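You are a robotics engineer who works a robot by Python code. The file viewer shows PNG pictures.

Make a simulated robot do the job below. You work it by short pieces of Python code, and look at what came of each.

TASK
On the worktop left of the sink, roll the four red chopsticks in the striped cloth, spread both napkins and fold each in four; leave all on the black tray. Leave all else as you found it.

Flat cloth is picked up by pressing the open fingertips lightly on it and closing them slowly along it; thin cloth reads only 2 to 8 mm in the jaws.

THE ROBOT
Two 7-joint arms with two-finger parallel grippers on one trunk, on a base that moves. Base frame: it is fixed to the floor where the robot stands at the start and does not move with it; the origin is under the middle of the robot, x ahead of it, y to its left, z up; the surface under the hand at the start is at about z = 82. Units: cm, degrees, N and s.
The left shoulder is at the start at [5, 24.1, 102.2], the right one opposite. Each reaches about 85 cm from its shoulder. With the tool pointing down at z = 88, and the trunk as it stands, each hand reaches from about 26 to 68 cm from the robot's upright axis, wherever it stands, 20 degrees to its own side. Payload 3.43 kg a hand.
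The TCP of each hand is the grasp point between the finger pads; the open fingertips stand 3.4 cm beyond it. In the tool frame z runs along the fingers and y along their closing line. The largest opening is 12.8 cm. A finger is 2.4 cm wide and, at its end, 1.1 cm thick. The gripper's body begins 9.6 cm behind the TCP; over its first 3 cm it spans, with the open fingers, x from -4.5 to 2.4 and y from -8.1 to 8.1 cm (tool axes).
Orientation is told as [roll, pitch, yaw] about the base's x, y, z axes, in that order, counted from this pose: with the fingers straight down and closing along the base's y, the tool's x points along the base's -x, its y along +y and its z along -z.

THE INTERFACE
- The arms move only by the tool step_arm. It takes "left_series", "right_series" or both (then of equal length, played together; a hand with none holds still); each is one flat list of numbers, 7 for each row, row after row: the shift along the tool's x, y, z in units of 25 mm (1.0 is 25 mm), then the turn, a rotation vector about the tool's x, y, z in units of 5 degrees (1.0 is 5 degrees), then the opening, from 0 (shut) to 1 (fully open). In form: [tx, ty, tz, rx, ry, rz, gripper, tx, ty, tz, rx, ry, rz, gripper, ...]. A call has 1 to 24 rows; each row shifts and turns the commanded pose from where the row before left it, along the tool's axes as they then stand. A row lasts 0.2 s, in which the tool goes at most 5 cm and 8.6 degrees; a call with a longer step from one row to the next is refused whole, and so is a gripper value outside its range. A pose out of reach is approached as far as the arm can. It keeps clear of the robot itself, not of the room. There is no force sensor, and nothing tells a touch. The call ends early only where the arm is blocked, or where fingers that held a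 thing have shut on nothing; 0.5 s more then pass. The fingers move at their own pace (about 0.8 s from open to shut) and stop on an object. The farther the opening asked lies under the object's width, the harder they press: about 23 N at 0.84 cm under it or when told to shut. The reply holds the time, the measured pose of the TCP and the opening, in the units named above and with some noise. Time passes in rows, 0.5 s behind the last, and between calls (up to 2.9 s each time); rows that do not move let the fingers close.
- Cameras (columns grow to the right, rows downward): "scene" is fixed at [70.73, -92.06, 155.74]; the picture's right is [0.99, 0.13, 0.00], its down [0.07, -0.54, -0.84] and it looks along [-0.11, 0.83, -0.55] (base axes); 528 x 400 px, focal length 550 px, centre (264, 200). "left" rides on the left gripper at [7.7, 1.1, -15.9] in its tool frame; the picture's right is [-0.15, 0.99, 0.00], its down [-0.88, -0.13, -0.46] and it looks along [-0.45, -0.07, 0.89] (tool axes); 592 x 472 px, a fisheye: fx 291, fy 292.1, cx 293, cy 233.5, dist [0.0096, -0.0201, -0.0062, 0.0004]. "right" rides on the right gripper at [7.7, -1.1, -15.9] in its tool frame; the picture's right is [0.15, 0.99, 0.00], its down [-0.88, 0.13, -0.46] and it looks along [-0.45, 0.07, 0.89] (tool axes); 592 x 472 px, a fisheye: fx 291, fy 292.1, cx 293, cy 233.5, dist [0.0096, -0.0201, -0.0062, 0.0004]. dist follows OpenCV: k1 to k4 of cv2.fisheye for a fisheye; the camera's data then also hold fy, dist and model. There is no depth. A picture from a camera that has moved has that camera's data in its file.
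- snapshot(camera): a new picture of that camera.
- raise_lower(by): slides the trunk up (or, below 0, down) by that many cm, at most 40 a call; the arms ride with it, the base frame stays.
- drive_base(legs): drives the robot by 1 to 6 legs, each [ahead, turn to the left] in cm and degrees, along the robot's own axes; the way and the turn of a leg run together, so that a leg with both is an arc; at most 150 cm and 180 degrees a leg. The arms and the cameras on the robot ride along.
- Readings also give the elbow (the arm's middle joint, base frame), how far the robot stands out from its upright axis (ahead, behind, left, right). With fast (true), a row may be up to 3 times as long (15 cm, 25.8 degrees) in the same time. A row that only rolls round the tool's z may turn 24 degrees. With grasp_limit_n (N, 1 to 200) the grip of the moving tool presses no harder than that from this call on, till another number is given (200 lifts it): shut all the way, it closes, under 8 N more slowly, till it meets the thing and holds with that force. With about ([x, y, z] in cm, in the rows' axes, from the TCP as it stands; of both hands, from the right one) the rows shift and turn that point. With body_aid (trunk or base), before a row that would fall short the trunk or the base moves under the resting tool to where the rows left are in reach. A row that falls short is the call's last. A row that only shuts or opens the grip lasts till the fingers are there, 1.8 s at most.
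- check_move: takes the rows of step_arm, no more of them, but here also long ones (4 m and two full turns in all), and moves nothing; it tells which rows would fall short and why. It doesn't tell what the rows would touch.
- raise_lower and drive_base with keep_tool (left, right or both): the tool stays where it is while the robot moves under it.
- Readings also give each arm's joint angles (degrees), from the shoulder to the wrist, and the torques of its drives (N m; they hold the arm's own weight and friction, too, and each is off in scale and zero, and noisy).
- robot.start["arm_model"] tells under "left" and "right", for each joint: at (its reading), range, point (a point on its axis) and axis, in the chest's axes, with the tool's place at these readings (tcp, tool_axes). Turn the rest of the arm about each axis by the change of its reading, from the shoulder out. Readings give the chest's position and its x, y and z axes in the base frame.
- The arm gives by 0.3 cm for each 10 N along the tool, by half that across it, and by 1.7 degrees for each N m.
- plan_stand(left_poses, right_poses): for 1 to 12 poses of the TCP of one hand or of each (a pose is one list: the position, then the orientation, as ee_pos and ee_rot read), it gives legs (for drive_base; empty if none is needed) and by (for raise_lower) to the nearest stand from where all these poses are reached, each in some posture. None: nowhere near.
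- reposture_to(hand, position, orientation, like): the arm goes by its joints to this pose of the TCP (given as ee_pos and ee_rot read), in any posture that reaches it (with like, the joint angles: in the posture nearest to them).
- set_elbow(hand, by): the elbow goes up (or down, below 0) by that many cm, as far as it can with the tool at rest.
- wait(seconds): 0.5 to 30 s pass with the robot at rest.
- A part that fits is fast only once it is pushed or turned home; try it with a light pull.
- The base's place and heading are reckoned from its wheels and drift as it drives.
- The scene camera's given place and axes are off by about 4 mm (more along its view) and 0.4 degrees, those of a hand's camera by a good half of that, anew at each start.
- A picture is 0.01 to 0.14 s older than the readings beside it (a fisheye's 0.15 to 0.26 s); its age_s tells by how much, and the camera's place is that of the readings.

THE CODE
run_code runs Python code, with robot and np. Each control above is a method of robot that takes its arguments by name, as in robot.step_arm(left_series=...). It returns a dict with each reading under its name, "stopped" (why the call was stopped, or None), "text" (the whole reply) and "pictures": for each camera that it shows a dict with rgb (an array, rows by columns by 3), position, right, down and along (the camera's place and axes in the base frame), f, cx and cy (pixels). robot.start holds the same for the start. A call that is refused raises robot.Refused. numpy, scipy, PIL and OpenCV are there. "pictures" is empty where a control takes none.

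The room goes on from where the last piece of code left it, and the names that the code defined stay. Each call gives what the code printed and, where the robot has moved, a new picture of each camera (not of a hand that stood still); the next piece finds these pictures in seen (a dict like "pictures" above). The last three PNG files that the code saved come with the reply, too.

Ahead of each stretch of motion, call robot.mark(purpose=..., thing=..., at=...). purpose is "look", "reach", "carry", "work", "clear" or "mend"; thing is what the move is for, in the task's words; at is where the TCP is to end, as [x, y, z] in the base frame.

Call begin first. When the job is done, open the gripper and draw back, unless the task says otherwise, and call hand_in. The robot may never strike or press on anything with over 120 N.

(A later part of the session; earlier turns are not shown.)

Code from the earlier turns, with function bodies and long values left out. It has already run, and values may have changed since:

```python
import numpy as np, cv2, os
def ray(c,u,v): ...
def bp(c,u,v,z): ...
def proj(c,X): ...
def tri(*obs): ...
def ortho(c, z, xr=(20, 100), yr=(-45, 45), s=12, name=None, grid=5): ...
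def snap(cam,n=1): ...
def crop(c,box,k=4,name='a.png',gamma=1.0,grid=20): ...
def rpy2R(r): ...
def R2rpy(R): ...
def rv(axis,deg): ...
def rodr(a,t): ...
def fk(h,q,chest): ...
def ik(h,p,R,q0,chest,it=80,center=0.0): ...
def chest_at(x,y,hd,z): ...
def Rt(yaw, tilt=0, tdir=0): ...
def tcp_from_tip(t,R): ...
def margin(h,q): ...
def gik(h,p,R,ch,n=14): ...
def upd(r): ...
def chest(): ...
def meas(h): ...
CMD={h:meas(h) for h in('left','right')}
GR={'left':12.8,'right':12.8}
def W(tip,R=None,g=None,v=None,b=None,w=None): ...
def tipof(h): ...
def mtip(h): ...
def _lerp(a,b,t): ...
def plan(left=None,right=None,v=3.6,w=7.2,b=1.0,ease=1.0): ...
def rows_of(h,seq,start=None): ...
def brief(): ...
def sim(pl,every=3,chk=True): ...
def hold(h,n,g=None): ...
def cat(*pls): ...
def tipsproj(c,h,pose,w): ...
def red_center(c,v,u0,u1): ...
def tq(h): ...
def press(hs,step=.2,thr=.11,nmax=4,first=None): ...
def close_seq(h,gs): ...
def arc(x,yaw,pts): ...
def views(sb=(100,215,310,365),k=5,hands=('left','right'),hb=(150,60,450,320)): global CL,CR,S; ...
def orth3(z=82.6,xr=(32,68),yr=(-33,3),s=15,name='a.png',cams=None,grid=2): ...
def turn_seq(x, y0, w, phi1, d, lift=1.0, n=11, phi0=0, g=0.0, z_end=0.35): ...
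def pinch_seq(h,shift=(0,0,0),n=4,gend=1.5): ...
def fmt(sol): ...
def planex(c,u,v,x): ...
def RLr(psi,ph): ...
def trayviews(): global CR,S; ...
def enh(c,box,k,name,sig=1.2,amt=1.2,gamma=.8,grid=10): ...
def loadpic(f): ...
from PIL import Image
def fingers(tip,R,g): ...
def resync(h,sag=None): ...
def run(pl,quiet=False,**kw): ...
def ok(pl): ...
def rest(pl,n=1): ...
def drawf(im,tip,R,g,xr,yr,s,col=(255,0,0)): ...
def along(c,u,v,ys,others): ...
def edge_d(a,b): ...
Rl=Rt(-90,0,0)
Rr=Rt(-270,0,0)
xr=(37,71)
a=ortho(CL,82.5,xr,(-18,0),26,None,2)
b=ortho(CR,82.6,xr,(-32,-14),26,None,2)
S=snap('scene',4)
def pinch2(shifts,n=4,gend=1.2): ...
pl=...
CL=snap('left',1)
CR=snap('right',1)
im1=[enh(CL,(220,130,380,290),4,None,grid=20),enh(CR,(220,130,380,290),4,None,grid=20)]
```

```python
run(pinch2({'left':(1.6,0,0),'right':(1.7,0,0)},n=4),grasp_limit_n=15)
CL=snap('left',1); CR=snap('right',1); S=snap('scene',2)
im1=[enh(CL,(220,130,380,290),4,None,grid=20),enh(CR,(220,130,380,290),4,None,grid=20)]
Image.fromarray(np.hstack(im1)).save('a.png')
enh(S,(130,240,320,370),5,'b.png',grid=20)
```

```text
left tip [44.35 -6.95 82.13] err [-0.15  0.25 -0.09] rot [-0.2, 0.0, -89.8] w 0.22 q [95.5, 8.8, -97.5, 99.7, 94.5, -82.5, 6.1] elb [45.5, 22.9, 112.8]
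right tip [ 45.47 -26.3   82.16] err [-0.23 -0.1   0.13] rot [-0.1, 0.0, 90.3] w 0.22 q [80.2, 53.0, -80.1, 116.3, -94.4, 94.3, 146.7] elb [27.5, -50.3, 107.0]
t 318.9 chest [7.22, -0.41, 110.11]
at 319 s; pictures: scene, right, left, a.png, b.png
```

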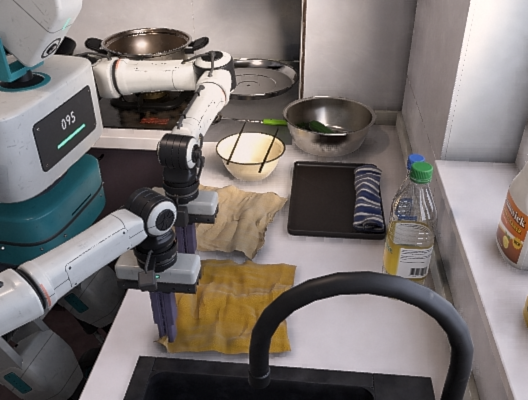

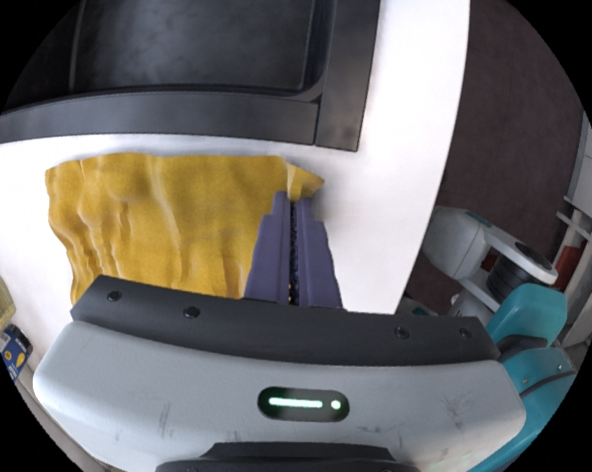

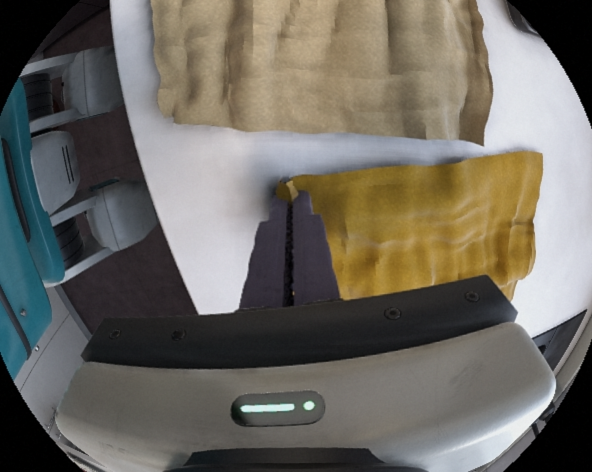

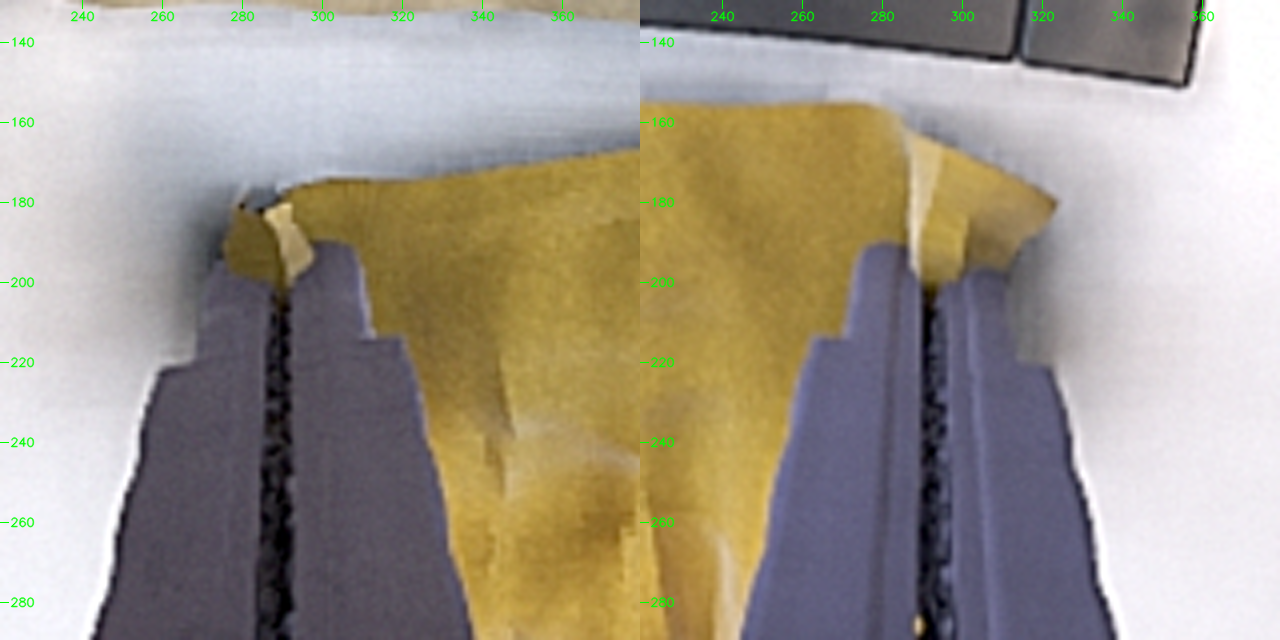

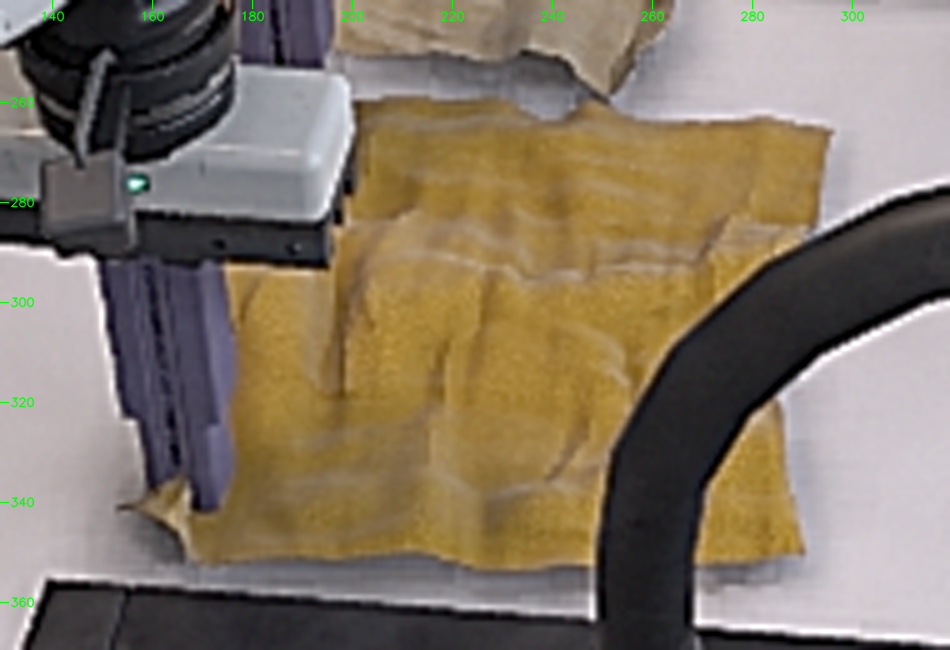

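```python
pl=plan(left=[W((48.0,-7.15,87.0),v=2.2),W((53.8,-7.1,92.0),v=2.4,b=1.5),W((59.5,-7.0,88.2),v=2.4),W((62.6,-6.9,84.6),v=1.8)],
        right=[W((49.0,-26.1,86.8)),W((54.7,-25.9,91.7)),W((60.3,-25.7,88.0)),W((63.4,-25.5,84.4))])
sim(pl,4); ok(pl)
robot.mark(purpose='work',thing='yellow napkin',at=list(tcp_from_tip(pl['right'][-1][0],Rr)))
run(rest(pl,1))
CL=snap('left',2); CR=snap('right',2); S=snap('scene',2)
Image.fromarray(np.hstack([enh(CL,(120,120,400,310),3,None,grid=20),enh(CR,(200,120,480,310),3,None,grid=20)])).save('a.png')
enh(S,(170,240,330,370),5,'b.png',grid=20)
orth3(82.8,(46,72),(-34,2),16,'c.png')
```

```text
left 3 [49.2 -7.1 88. ] [101.   8. -94.  89. 101. -88.  -4.] 0.0 elb [ 45.  23. 116.] wr [ 49.  -7. 115.]
left 7 [56.3 -7.1 90.3] [102.   5. -94.  71. 102. -91. -19.] 0.0 elb [ 45.  21. 116.] wr [ 56.  -7. 117.]
left 11 [62.  -6.9 85.2] [ 95.  -0. -94.  54.  96. -89. -31.] 0.0 elb [ 45.  18. 112.] wr [ 62.  -7. 112.]
left 12 [62.6 -6.9 84.6] [ 93.  -1. -94.  52.  95. -89. -32.] 0.0 elb [ 45.  18. 112.] wr [ 63.  -7. 112.]
left 13 rows; min margin 22 max err 0.0
right 3 [ 50.1 -26.1  87.8] [ 96.  47. -90. 104. -85.  94. 142.] 0.0 elb [ 30. -48. 113.] wr [ 50. -26. 115.]
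right 7 [ 57.1 -25.8  90.1] [104.  37. -98.  85. -79.  91. 132.] 0.0 elb [ 33. -44. 116.] wr [ 57. -26. 117.]
right 11 [ 62.8 -25.5  85. ] [  98.   28. -101.   67.  -80.   86.  123.] 0.0 elb [ 37. -40. 114.] wr [ 63. -26. 112.]
right 12 [ 63.4 -25.5  84.4] [  97.   27. -101.   65.  -81.   86.  122.] 0.0 elb [ 37. -40. 113.] wr [ 63. -26. 111.]
right 13 rows; min margin 21 max err 0.0
every row is in reach
left tip [62.49 -6.59 84.33] err [-0.11  0.31 -0.27] rot [-0.2, 0.1, -89.8] w 0.22 q [93.6, -0.5, -94.5, 52.5, 95.7, -88.7, -31.5] elb [45.1, 17.8, 111.9]
right tip [ 63.18 -25.55  84.52] err [-0.22 -0.05  0.12] rot [-0.1, 0.0, 90.3] w 0.2 q [86.2, 27.2, -80.2, 66.1, -96.5, 96.0, 122.5] elb [37.0, -40.0, 108.6]
t 322.0 chest [7.25, -0.41, 110.12]
at 322 s; pictures: scene, right, left, a.png, b.png, c.png
```

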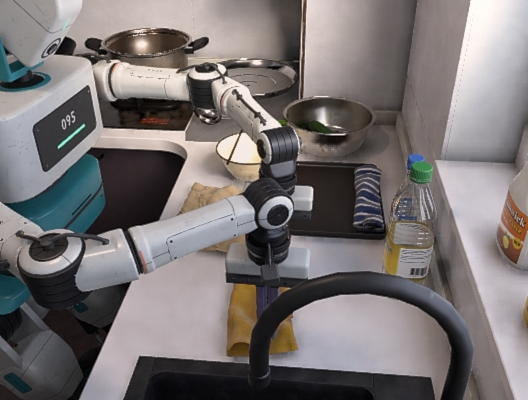

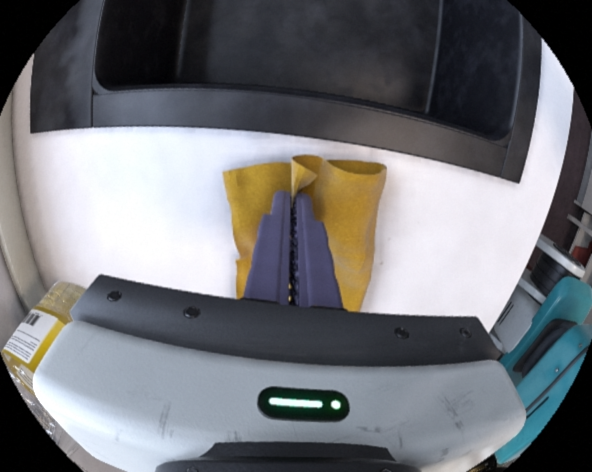

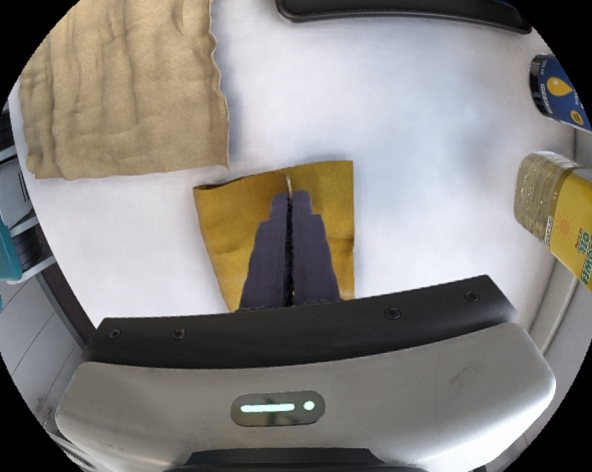

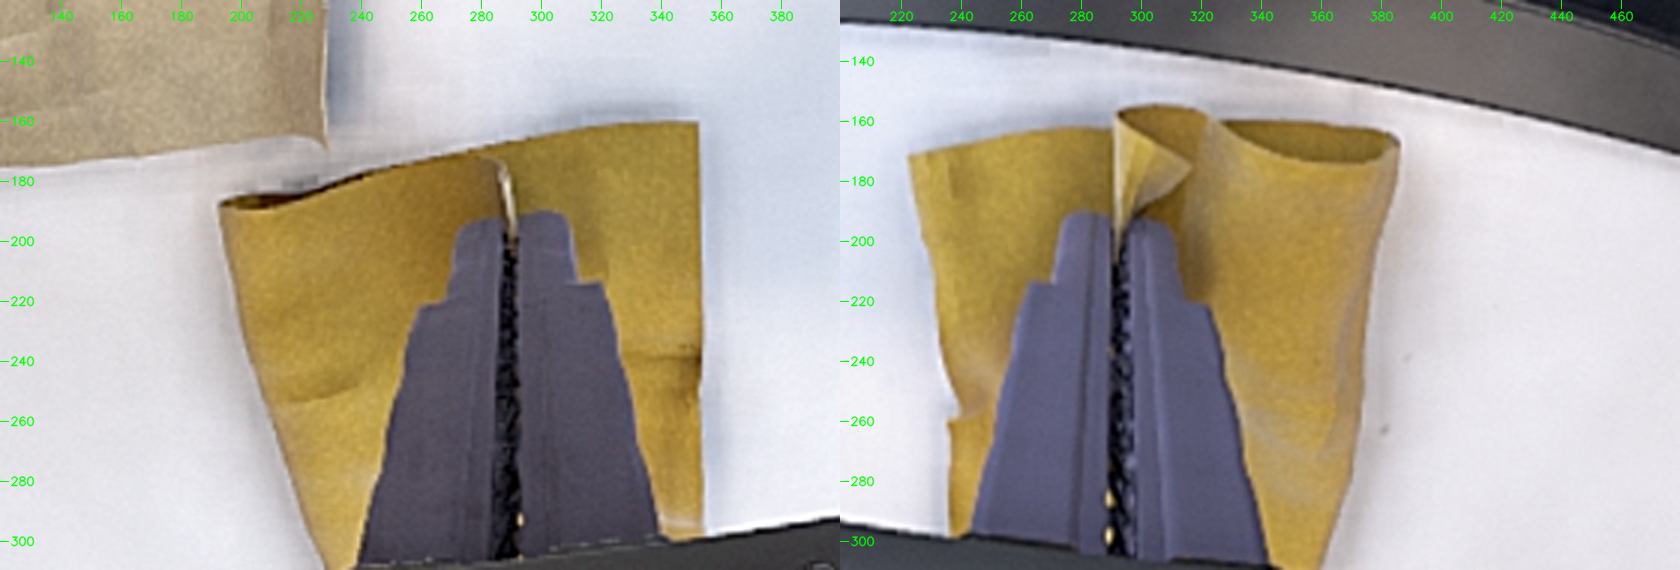

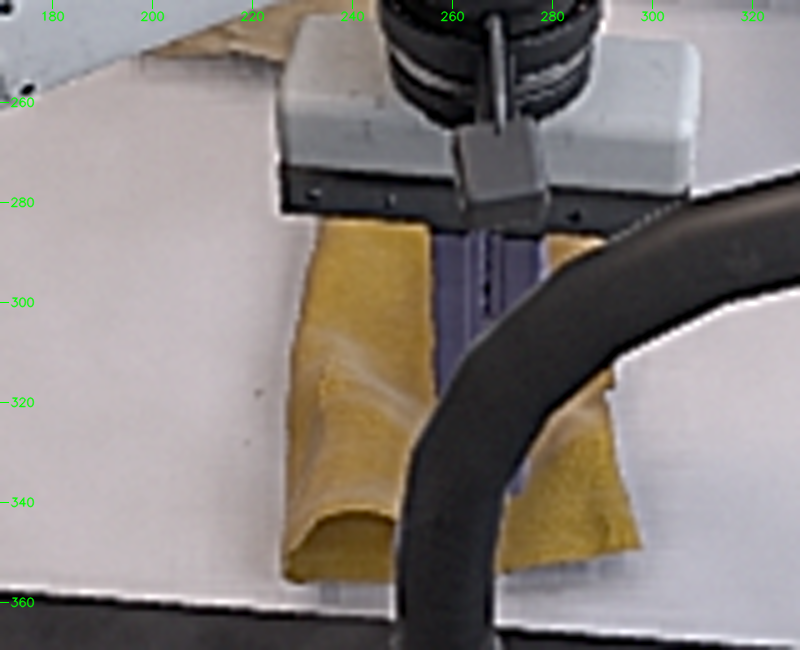

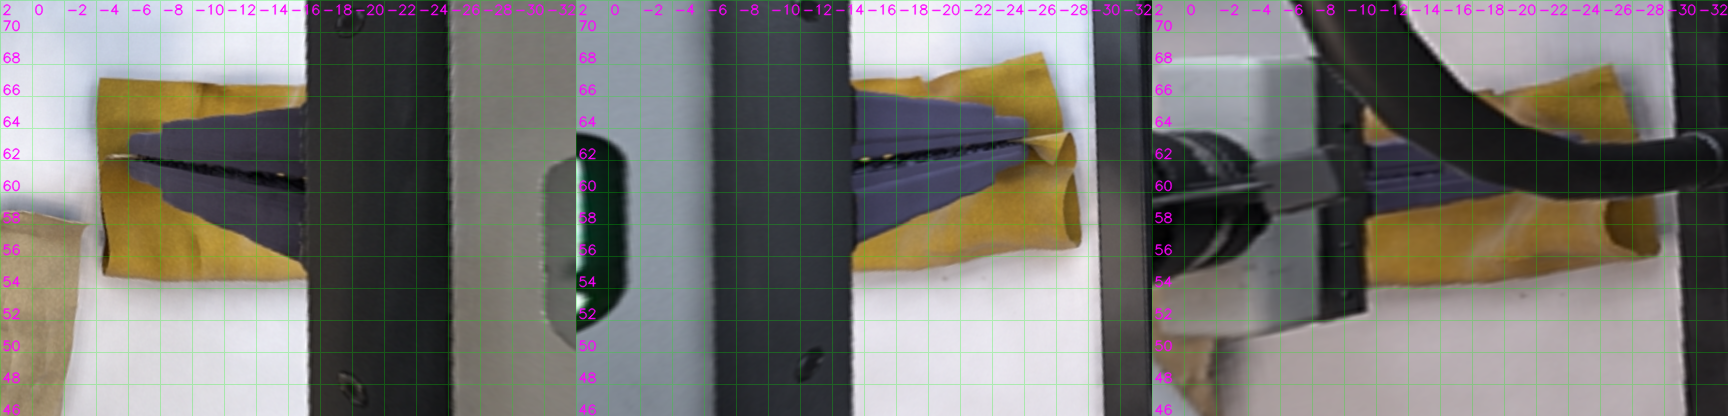

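```python
pl=plan(left=[W((64.3,-6.85,83.4),v=.9)],right=[W((65.4,-25.2,83.1),v=.9)])
run(rest(ok(pl),1))
CL=snap('left',2); CR=snap('right',2); S=snap('scene',2)
Image.fromarray(np.hstack([enh(CL,(120,120,400,310),3,None,grid=20),enh(CR,(200,120,480,310),3,None,grid=20)])).save('a.png')
orth3(82.6,(46,72),(-34,2),16,'c.png')
```

```text
left tip [64.18 -6.58 83.13] err [-0.12  0.27 -0.27] rot [-0.2, 0.1, -89.9] w 0.22 q [92.0, -3.3, -94.7, 44.8, 94.9, -88.2, -36.3] elb [44.9, 16.3, 111.0]
right tip [ 65.17 -25.24  83.21] err [-0.23 -0.04  0.11] rot [0.0, 0.1, 90.3] w 0.2 q [85.7, 22.9, -80.8, 58.0, -97.4, 94.2, 118.6] elb [38.0, -38.0, 108.2]
t 323.4 chest [7.24, -0.42, 110.12]
at 323 s; pictures: scene, right, left, a.png, c.png
```

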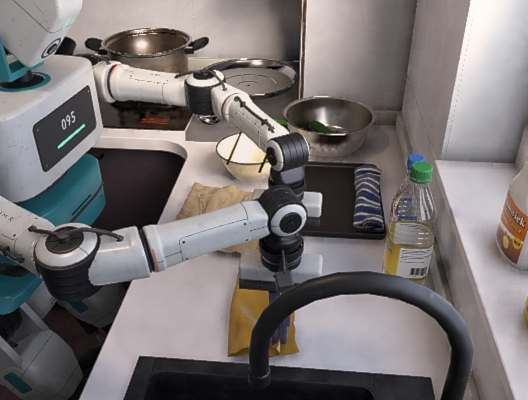

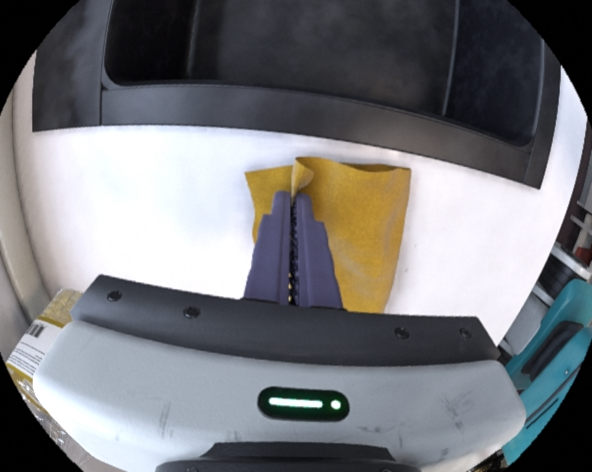

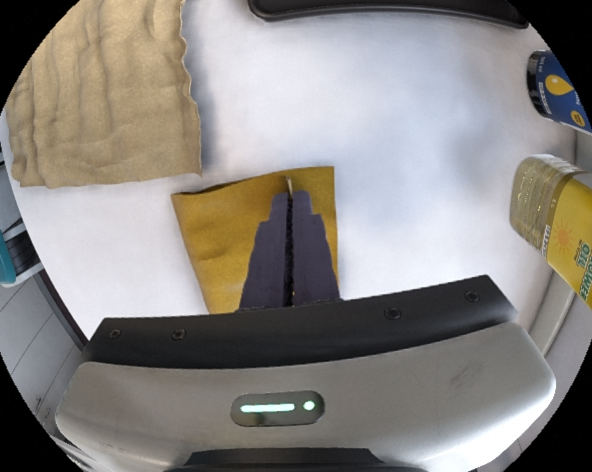

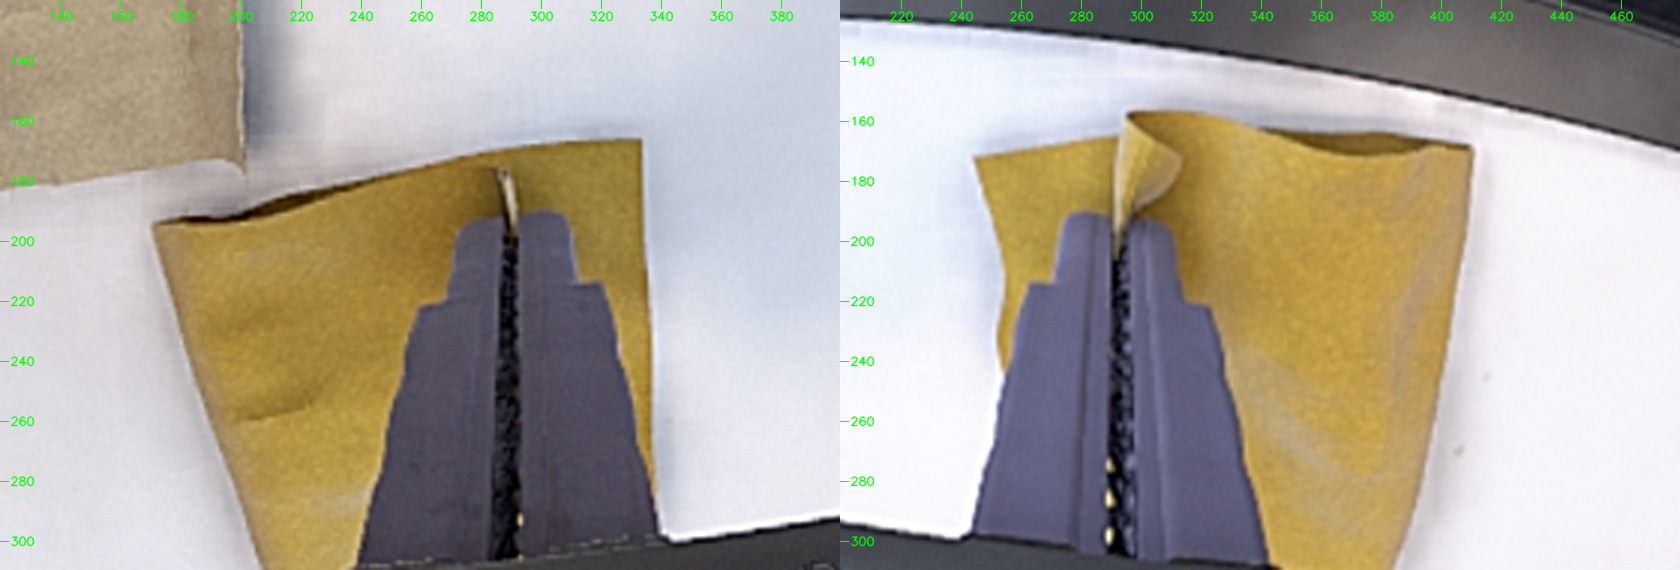

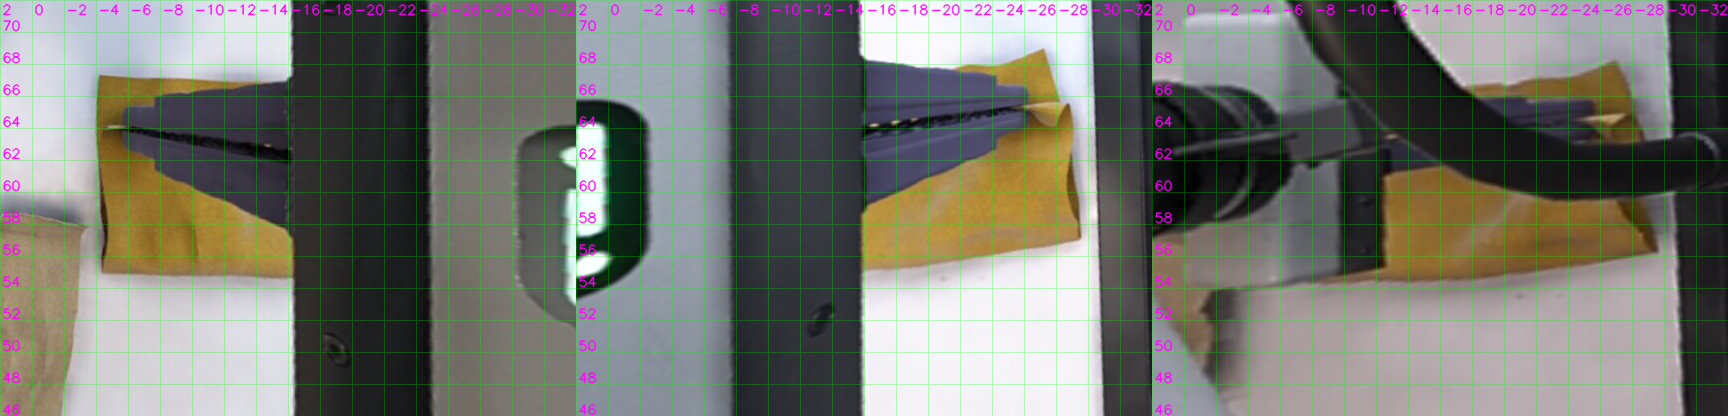

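```python
tl,tr=tipof('left'),tipof('right')
def rel(t,R,R2,end,g2):
    return [(t+[.7,0,0],R,1.6),(t+[1.4,0,0],R,3.0),(t+[2.0,0,.1],R,4.2),(t+[2.3,0,.5],R,4.4),(t+[2.6,0,2.0],R,4.4),(t+[2.2,0,4.3],R,4.4)]
pl0={'left':rel(tl,Rl,None,None,None),'right':rel(tr,Rr,None,None,None)}
ok(pl0); sim(pl0,0,chk=False)
# continue: left turns for the second fold, right goes to watch from the side
keep=(dict(CMD),dict(GR))
for h in pl0: CMD[h]=(tcp_from_tip(pl0[h][-1][0],pl0[h][-1][1]),pl0[h][-1][1]); GR[h]=pl0[h][-1][2]
pl1=plan(left=[W((63,-5.5,90),Rt(-55),g=4.2),W((60.5,-5.5,89),Rt(-2),g=4.2)],right=[W((65,-28,90),Rt(-270,0,0),g=3),W((61,-33,92),Rt(-270,8,90),g=1)],w=8.3)
CMD.update(keep[0]); GR.update(keep[1])
pl=cat(pl0,pl1); sim(pl,3)
```

```text
left 6 rows; min margin 12 max err 0.0
right 6 rows; min margin 22 max err 0.0
left 2 [66.3 -6.8 83.5] [ 91.  -9. -91.  32.  91. -90. -44.] 0.0 elb [ 44.  13. 110.] wr [ 66.  -7. 111.]
left 5 [66.5 -6.8 87.7] [ 94. -10. -87.  28.  90. -95. -46.] 0.0 elb [ 44.  13. 112.] wr [ 66.  -7. 115.]
left 8 [64.5 -6.1 89. ] [ 95.  -3. -87.  44.  92. -96. -17.] 0.0 elb [ 45.  16. 113.] wr [ 64.  -6. 116.]
left 11 [62.6 -5.5 89.8] [ 97.   1. -89.  53.  95. -95.  12.] 0.0 elb [ 45.  19. 114.] wr [ 63.  -6. 117.]
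left 14 [61.4 -5.5 89.4] [ 98.   3. -92.  58.  97. -93.  39.] 0.0 elb [ 45.  20. 114.] wr [ 61.  -6. 116.]
left 17 [60.5 -5.5 89. ] [ 98.   4. -93.  62.  98. -92.  61.] 0.0 elb [ 45.  20. 115.] wr [ 60.  -6. 116.]
left 18 rows; min margin 12 max err 0.0
right 2 [ 67.4 -25.2  83.2] [ 89.  18. -88.  47. -91.  91. 114.] 0.0 elb [ 39. -35. 110.] wr [ 67. -25. 110.]
right 5 [ 67.6 -25.2  87.4] [ 95.  17. -92.  45. -86.  93. 113.] 0.0 elb [ 39. -35. 113.] wr [ 68. -25. 114.]
right 8 [ 66.1 -26.8  88.9] [ 98.  22. -96.  52. -82.  93. 114.] 0.0 elb [ 38. -37. 114.] wr [ 66. -27. 116.]
right 11 [ 64.3 -28.8  90.3] [101.  28. -98.  59. -79.  92. 115.] 0.0 elb [ 36. -40. 115.] wr [ 64. -29. 117.]
right 14 [ 62.5 -31.1  91.2] [103.  35. -99.  64. -75.  92. 113.] 0.0 elb [ 34. -43. 116.] wr [ 63. -33. 118.]
right 17 [ 61. -33.  92.] [104.  40. -99.  67. -73.  92. 111.] 0.0 elb [ 32. -46. 116.] wr [ 61. -37. 119.]
right 18 rows; min margin 22 max err 0.0
every row is in reach
at 323 s; pictures: scene
```

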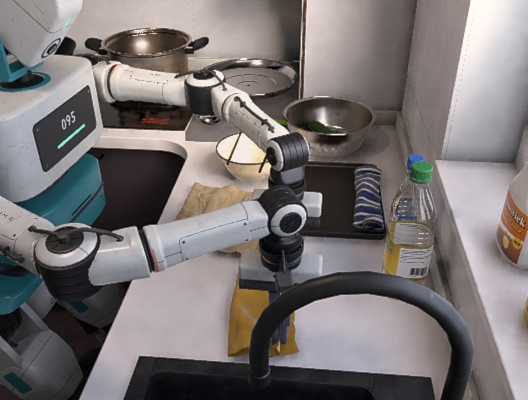

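```python
for h in pl0: CMD[h]=(tcp_from_tip(pl0[h][-1][0],pl0[h][-1][1]),pl0[h][-1][1]); GR[h]=pl0[h][-1][2]
pl1=plan(left=[W((64,0,92),Rt(-85,12,-85),g=4.2),W((61,9,95),Rt(-75,25,-85),g=4.2)],right=[W((65,-22,90),Rt(-235,0,0),g=4.2),W((62,-16,91),Rt(-190,0,0),g=4.2)],w=8.4,ease=.6)
CMD.update(keep[0]); GR.update(keep[1])
pl=cat(pl0,pl1); ok(pl)
robot.mark(purpose='clear',thing='yellow napkin',at=list(tcp_from_tip(pl['right'][-1][0],pl['right'][-1][1])))
run(rest(pl,1))
CL=snap('left',3); CR=snap('right',3); S=snap('scene',3)
enh(S,(190,240,330,370),6,'b.png',grid=20)
orth3(82.8,(48,74),(-34,2),16,'c.png')
```

```text
left tip [60.89  9.24 94.75] err [-0.11  0.24 -0.25] rot [-4.9, -24.8, -73.7] w 4.39 q [96.3, 46.0, -82.6, 89.0, 108.9, -81.4, -25.0] elb [39.3, 41.7, 112.8]
right tip [ 61.75 -16.12  91.16] err [-0.25 -0.12  0.16] rot [0.0, 0.2, 170.0] w 4.13 q [93.1, 17.2, -79.2, 66.8, -92.1, 101.8, 54.0] elb [39.2, -35.1, 112.0]
t 327.4 chest [7.26, -0.44, 110.04]
at 327 s; pictures: scene, right, left, b.png, c.png
```

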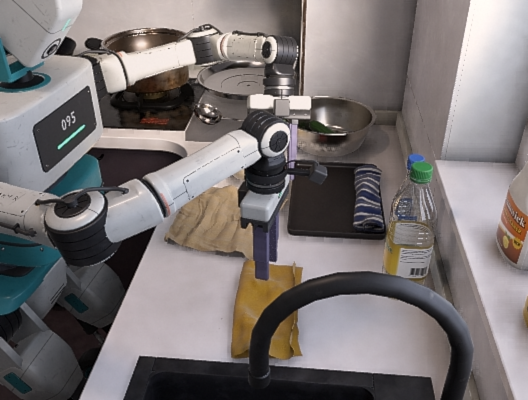

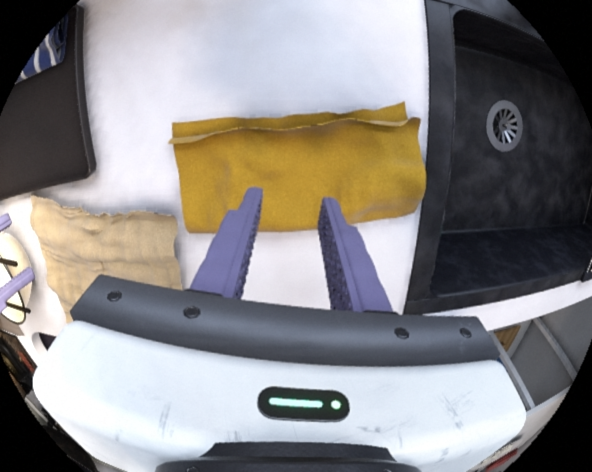

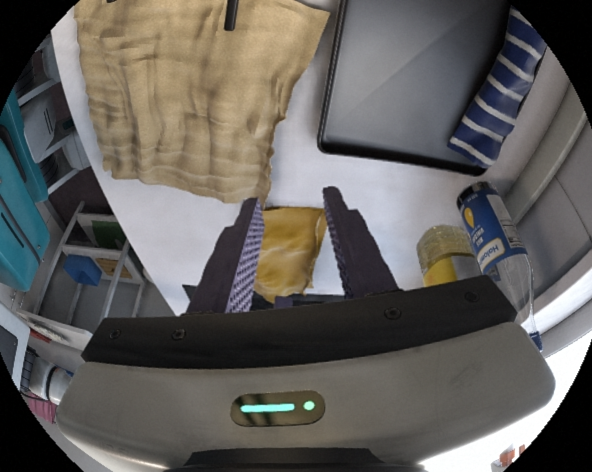

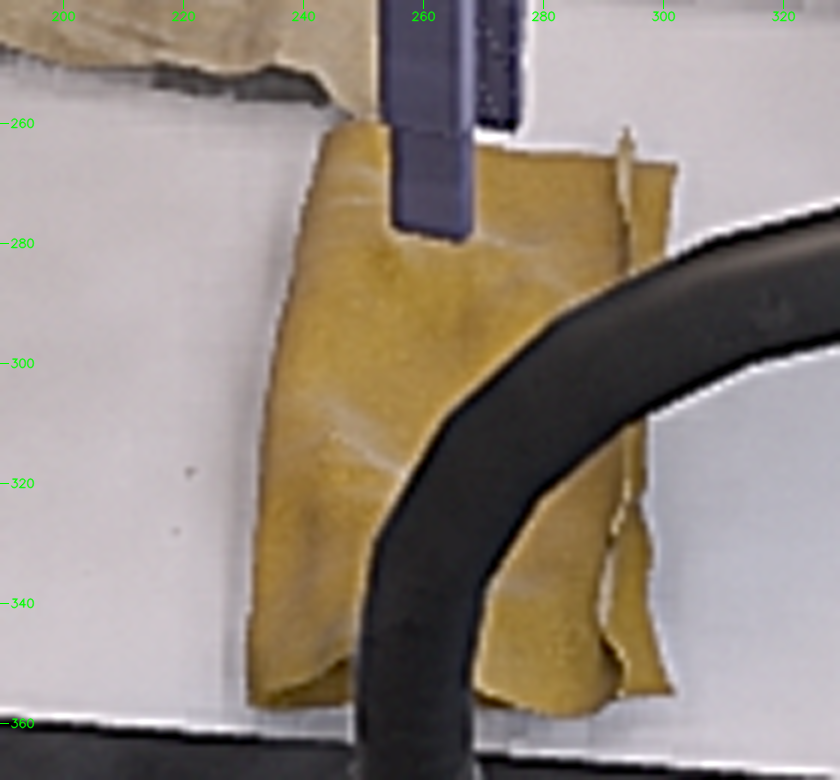

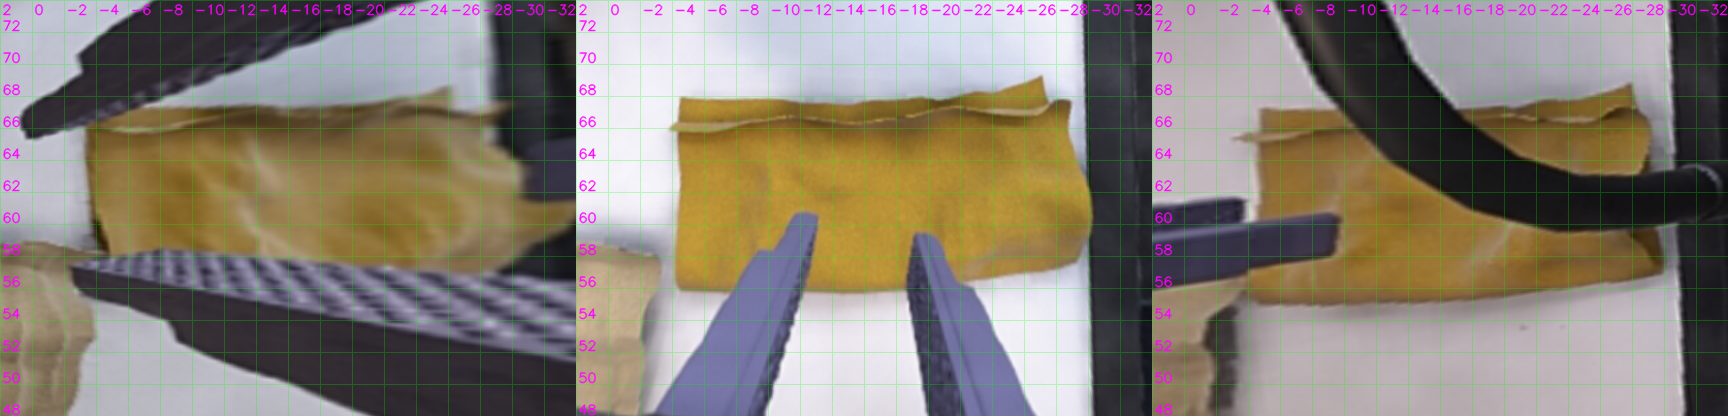

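```python
Rr=Rt(-179)
pl=plan(right=[W((65.5,-16.0,86.3),Rr,g=12.6,v=2.2),W((66.0,-16.0,84.6),g=12.6,v=1.2),W((67.1,-16.0,83.3),g=12.6,v=.9),W((67.4,-16.0,82.12),g=12.6,v=.7)])
# let the fingers open fully before they come down
pl['right']=[(t,R,12.6) for t,R,g in pl['right']]
sim(pl,3); ok(pl)
robot.mark(purpose='work',thing='yellow napkin',at=list(tcp_from_tip(pl['right'][-1][0],Rr)))
run(rest(pl,1))
CR=snap('right',2); S=snap('scene',2)
enh(CR,(100,130,480,320),3,'a.png',grid=20)
enh(S,(190,240,330,370),6,'b.png',grid=20)
```

```text
right 2 [ 65.1 -16.   86.8] [ 95.  12. -91.  54. -86.  92.  37.] 0.0 elb [ 40. -32. 112.] wr [ 65. -16. 114.]
right 5 [ 66.7 -16.   83.8] [ 93.   9. -95.  47. -85.  88.  32.] 0.0 elb [ 40. -31. 111.] wr [ 67. -16. 111.]
right 8 [ 67.4 -16.   82.1] [ 91.   7. -96.  43. -85.  87.  30.] 0.0 elb [ 41. -30. 111.] wr [ 67. -16. 109.]
right 9 rows; min margin 17 max err 0.0
every row is in reach
left tip [60.89  9.28 94.75] err [-0.11  0.28 -0.25] rot [-4.8, -24.7, -73.8] w 4.39 q [96.3, 45.9, -82.6, 88.9, 108.8, -81.4, -25.0] elb [39.3, 41.59, 112.8]
right tip [ 67.16 -16.11  82.27] err [-0.24 -0.11  0.15] rot [-0.1, 0.2, -179.0] w 12.63 q [86.6, 7.7, -83.3, 45.0, -96.8, 91.8, 30.4] elb [40.5, -30.1, 108.4]
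t 329.6 chest [7.24, -0.42, 110.04]
at 330 s; pictures: scene, right, a.png, b.png
```

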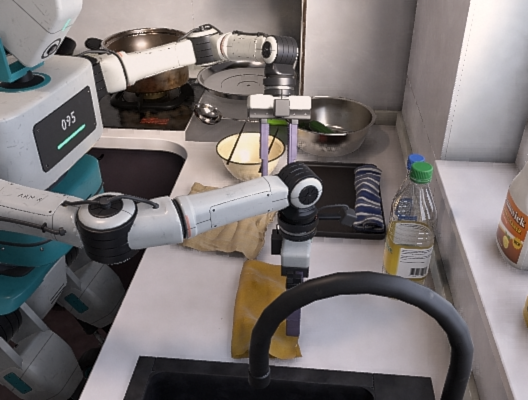

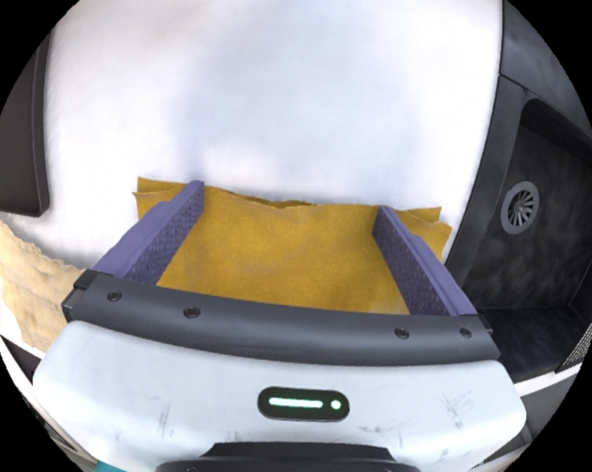

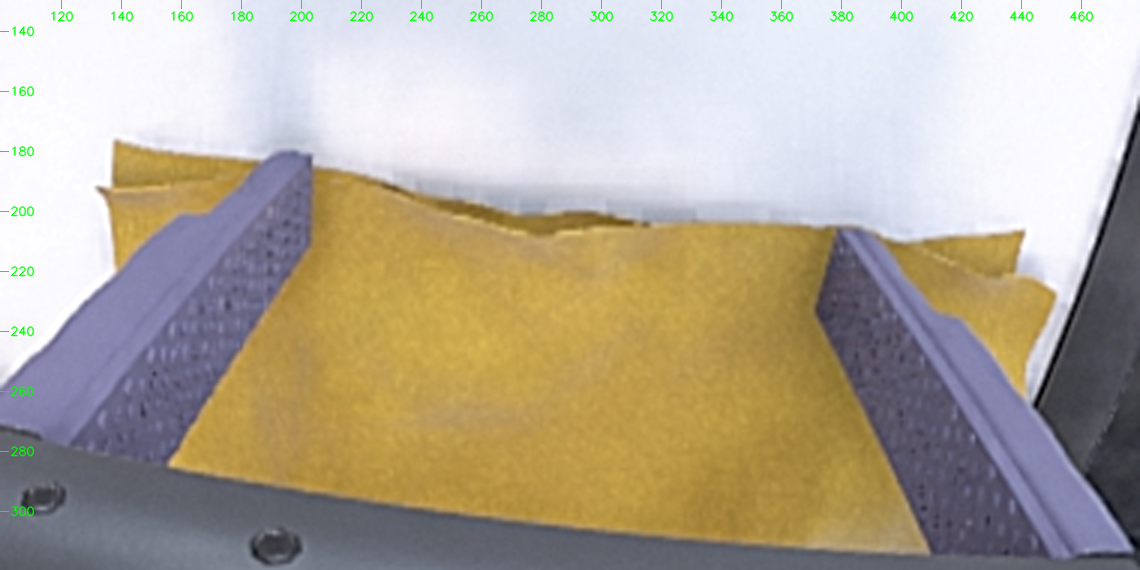

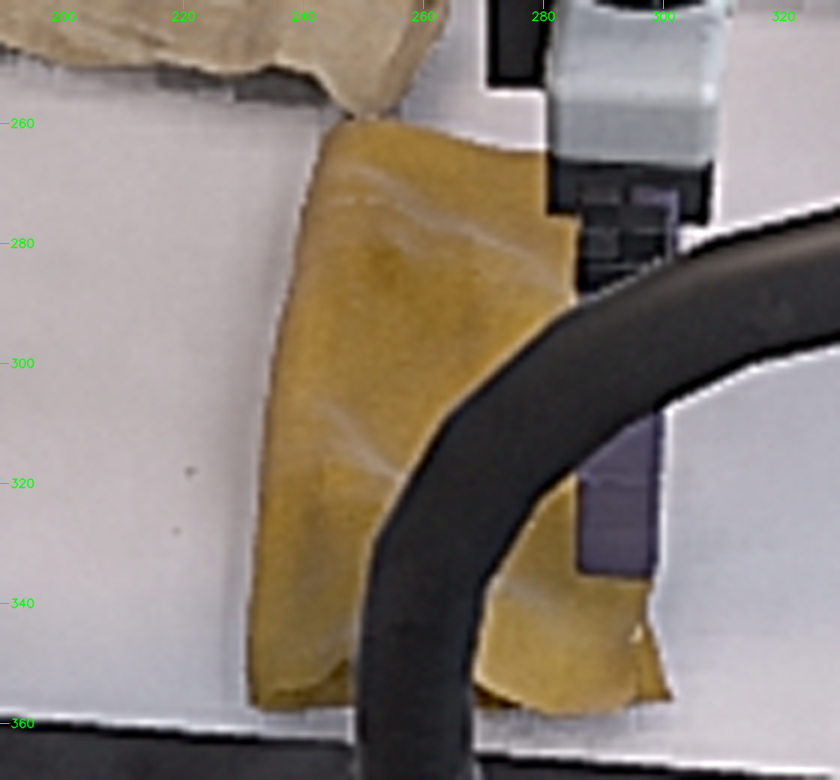

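```python
pl=plan(right=[W((67.2,-16,85.5),v=2.5),W((58.0,-16,86.3),v=3.2),W((57.2,-16,83.0),v=2),W((57.2,-16,82.15),v=.8)])
pl=rest(pl,1)
run(ok(pl),quiet=True)
CR=snap('right',1); enh(CR,(100,80,480,320),3,'a.png',grid=20)
Rr=Rt(-180)
pl=plan(right=[W((57.2,-16,85.5),v=2.5),W((61.8,-5.6,86.5),Rr,g=4.0)],left=[W((60.5,11,95.5)),W((60,15,96),Rt(-75,27,-85))])
robot.mark(purpose='reach',thing='yellow napkin',at=list(tcp_from_tip(np.array([61.8,-5.6,82.1]),Rr)))
run(rest(ok(pl),2))
CL=snap('left',3); CR=snap('right',3); S=snap('scene',3)
enh(S,(190,240,330,370),6,'b.png',grid=20)
xr,yr=(52,72),(-31,2)
b=ortho(CR,82.6,xr,yr,30,None,2); drawf(b,(61.55,-5.7,82.2),Rr,4.0,xr,yr,30)
Image.fromarray(b).save('c.png')
```

```text
left tip [59.9  15.25 95.7 ] err [-0.1   0.25 -0.3 ] rot [-5.3, -26.5, -73.6] w 4.39 q [96.8, 55.4, -81.9, 91.1, 112.5, -83.5, -31.6] elb [35.9, 45.5, 112.6]
right tip [61.52 -5.68 86.58] err [-0.28 -0.08  0.08] rot [0.0, -0.1, -179.8] w 7.84 q [89.8, 2.3, -81.9, 58.1, -94.4, 96.8, 49.7] elb [40.9, -27.2, 110.2]
t 333.8 chest [7.25, -0.42, 110.01]
at 335 s; pictures: scene, right, left, a.png, b.png, c.png
```

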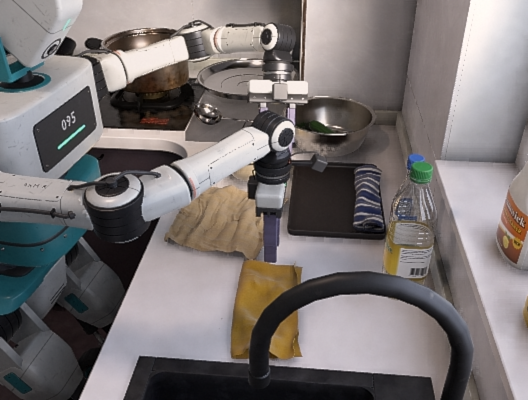

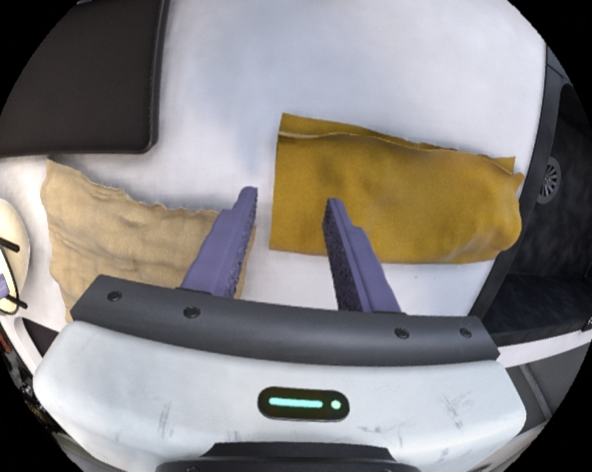

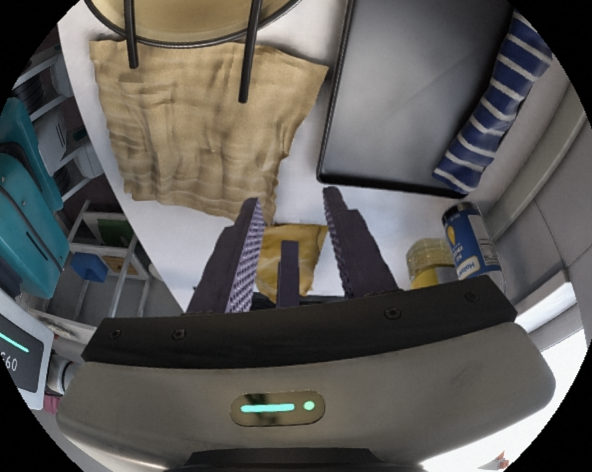

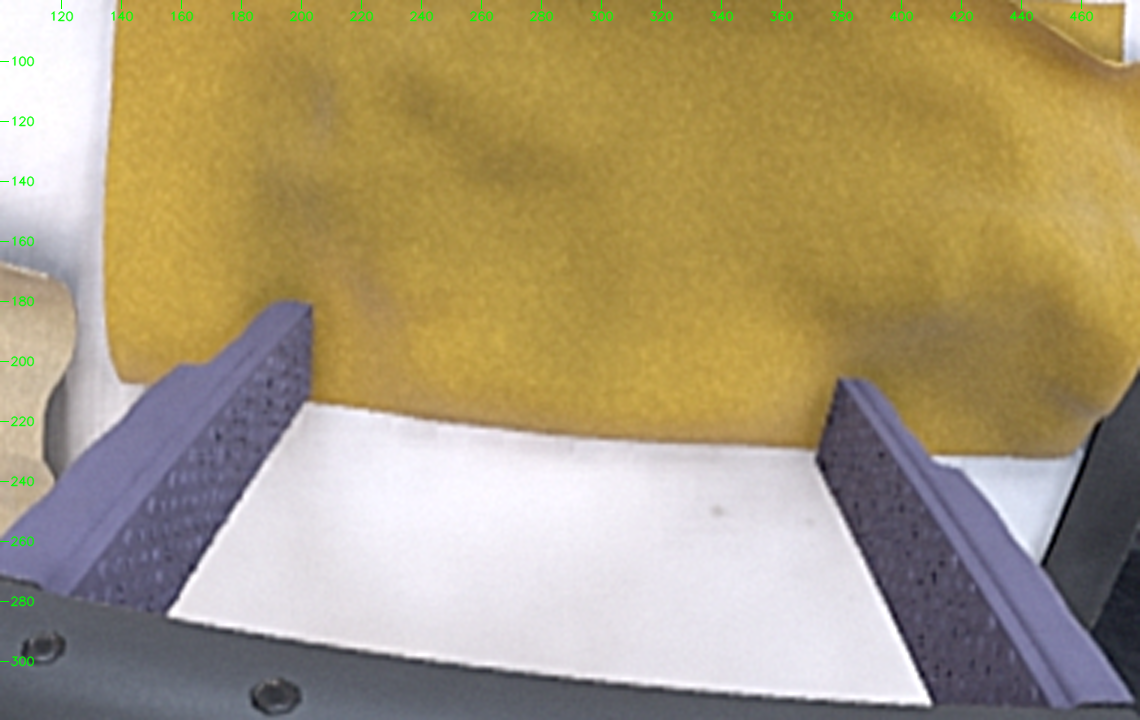

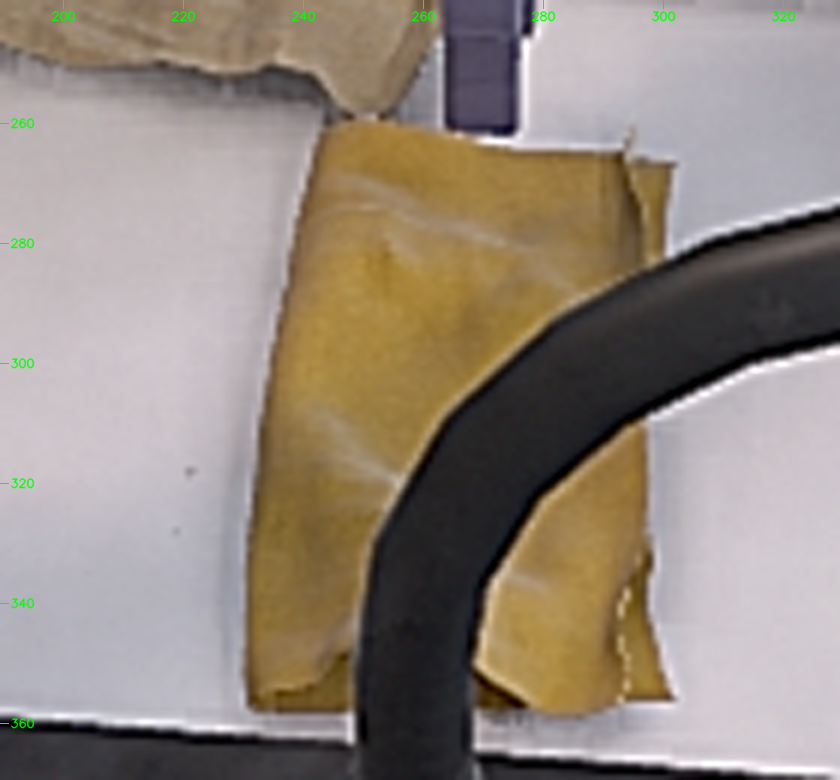

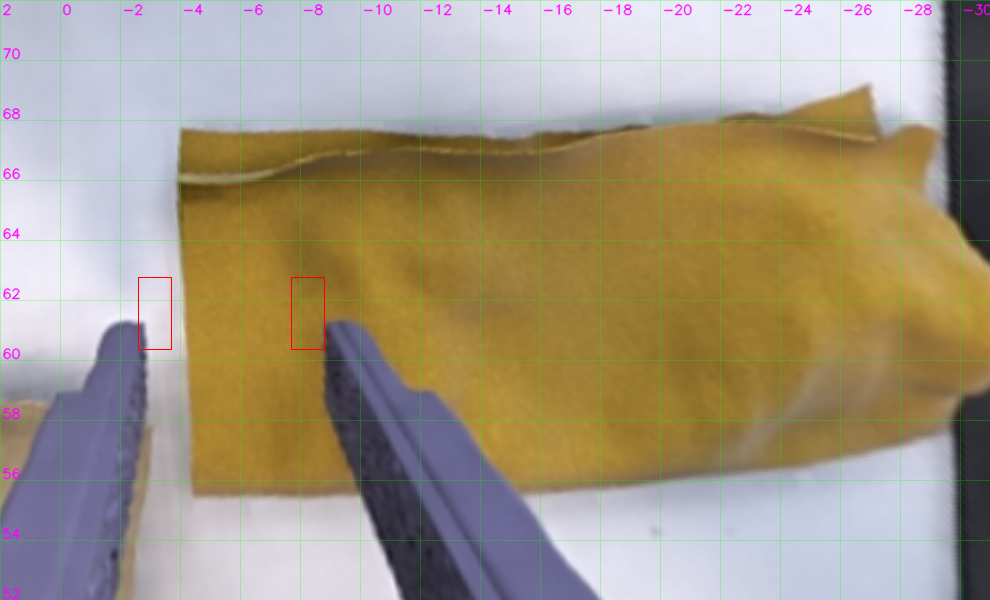

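```python
Rr=Rt(-178,2,-90)
pl=plan(right=[W((61.6,-5.7,82.9),Rr,g=4.0,v=2),W((61.6,-5.7,82.0),g=4.0,v=.7)])
run(rest(ok(pl),1))
CR=snap('right',1); im=[enh(CR,(220,110,380,290),4,None,grid=20)]
run(pinch2({'right':(0,-1.75,0)},n=5),grasp_limit_n=15)
CR=snap('right',1); CL=snap('left',2)
im.append(enh(CR,(220,110,380,290),4,None,grid=20))
Image.fromarray(np.hstack(im)).save('a.png')
enh(CL,(240,190,350,300),8,'b.png',grid=10)
```

```text
left tip [59.9  15.23 95.71] err [-0.1   0.23 -0.29] rot [-5.3, -26.5, -73.6] w 4.39 q [96.8, 55.4, -81.9, 91.1, 112.5, -83.5, -31.6] elb [35.9, 45.5, 112.6]
right tip [61.37 -5.81 82.14] err [-0.23 -0.11  0.14] rot [1.9, 0.0, -178.0] w 3.94 q [86.2, 1.7, -84.9, 58.3, -97.0, 93.6, 48.6] elb [40.8, -26.9, 108.2]
t 336.2 chest [7.24, -0.42, 110.02]
left tip [59.89 15.25 95.7 ] err [-0.11  0.25 -0.3 ] rot [-5.3, -26.5, -73.6] w 4.39 q [96.8, 55.4, -81.9, 91.1, 112.5, -83.5, -31.6] elb [35.9, 45.5, 112.6]
right tip [61.34 -7.48 82.21] err [-0.26 -0.03  0.21] rot [1.9, -0.2, -177.9] w 0.41 q [86.2, 4.5, -84.8, 60.5, -96.8, 93.9, 48.0] elb [40.7, -28.3, 108.1]
t 338.0 chest [7.24, -0.41, 110.01]
at 338 s; pictures: scene, right, a.png, b.png
```

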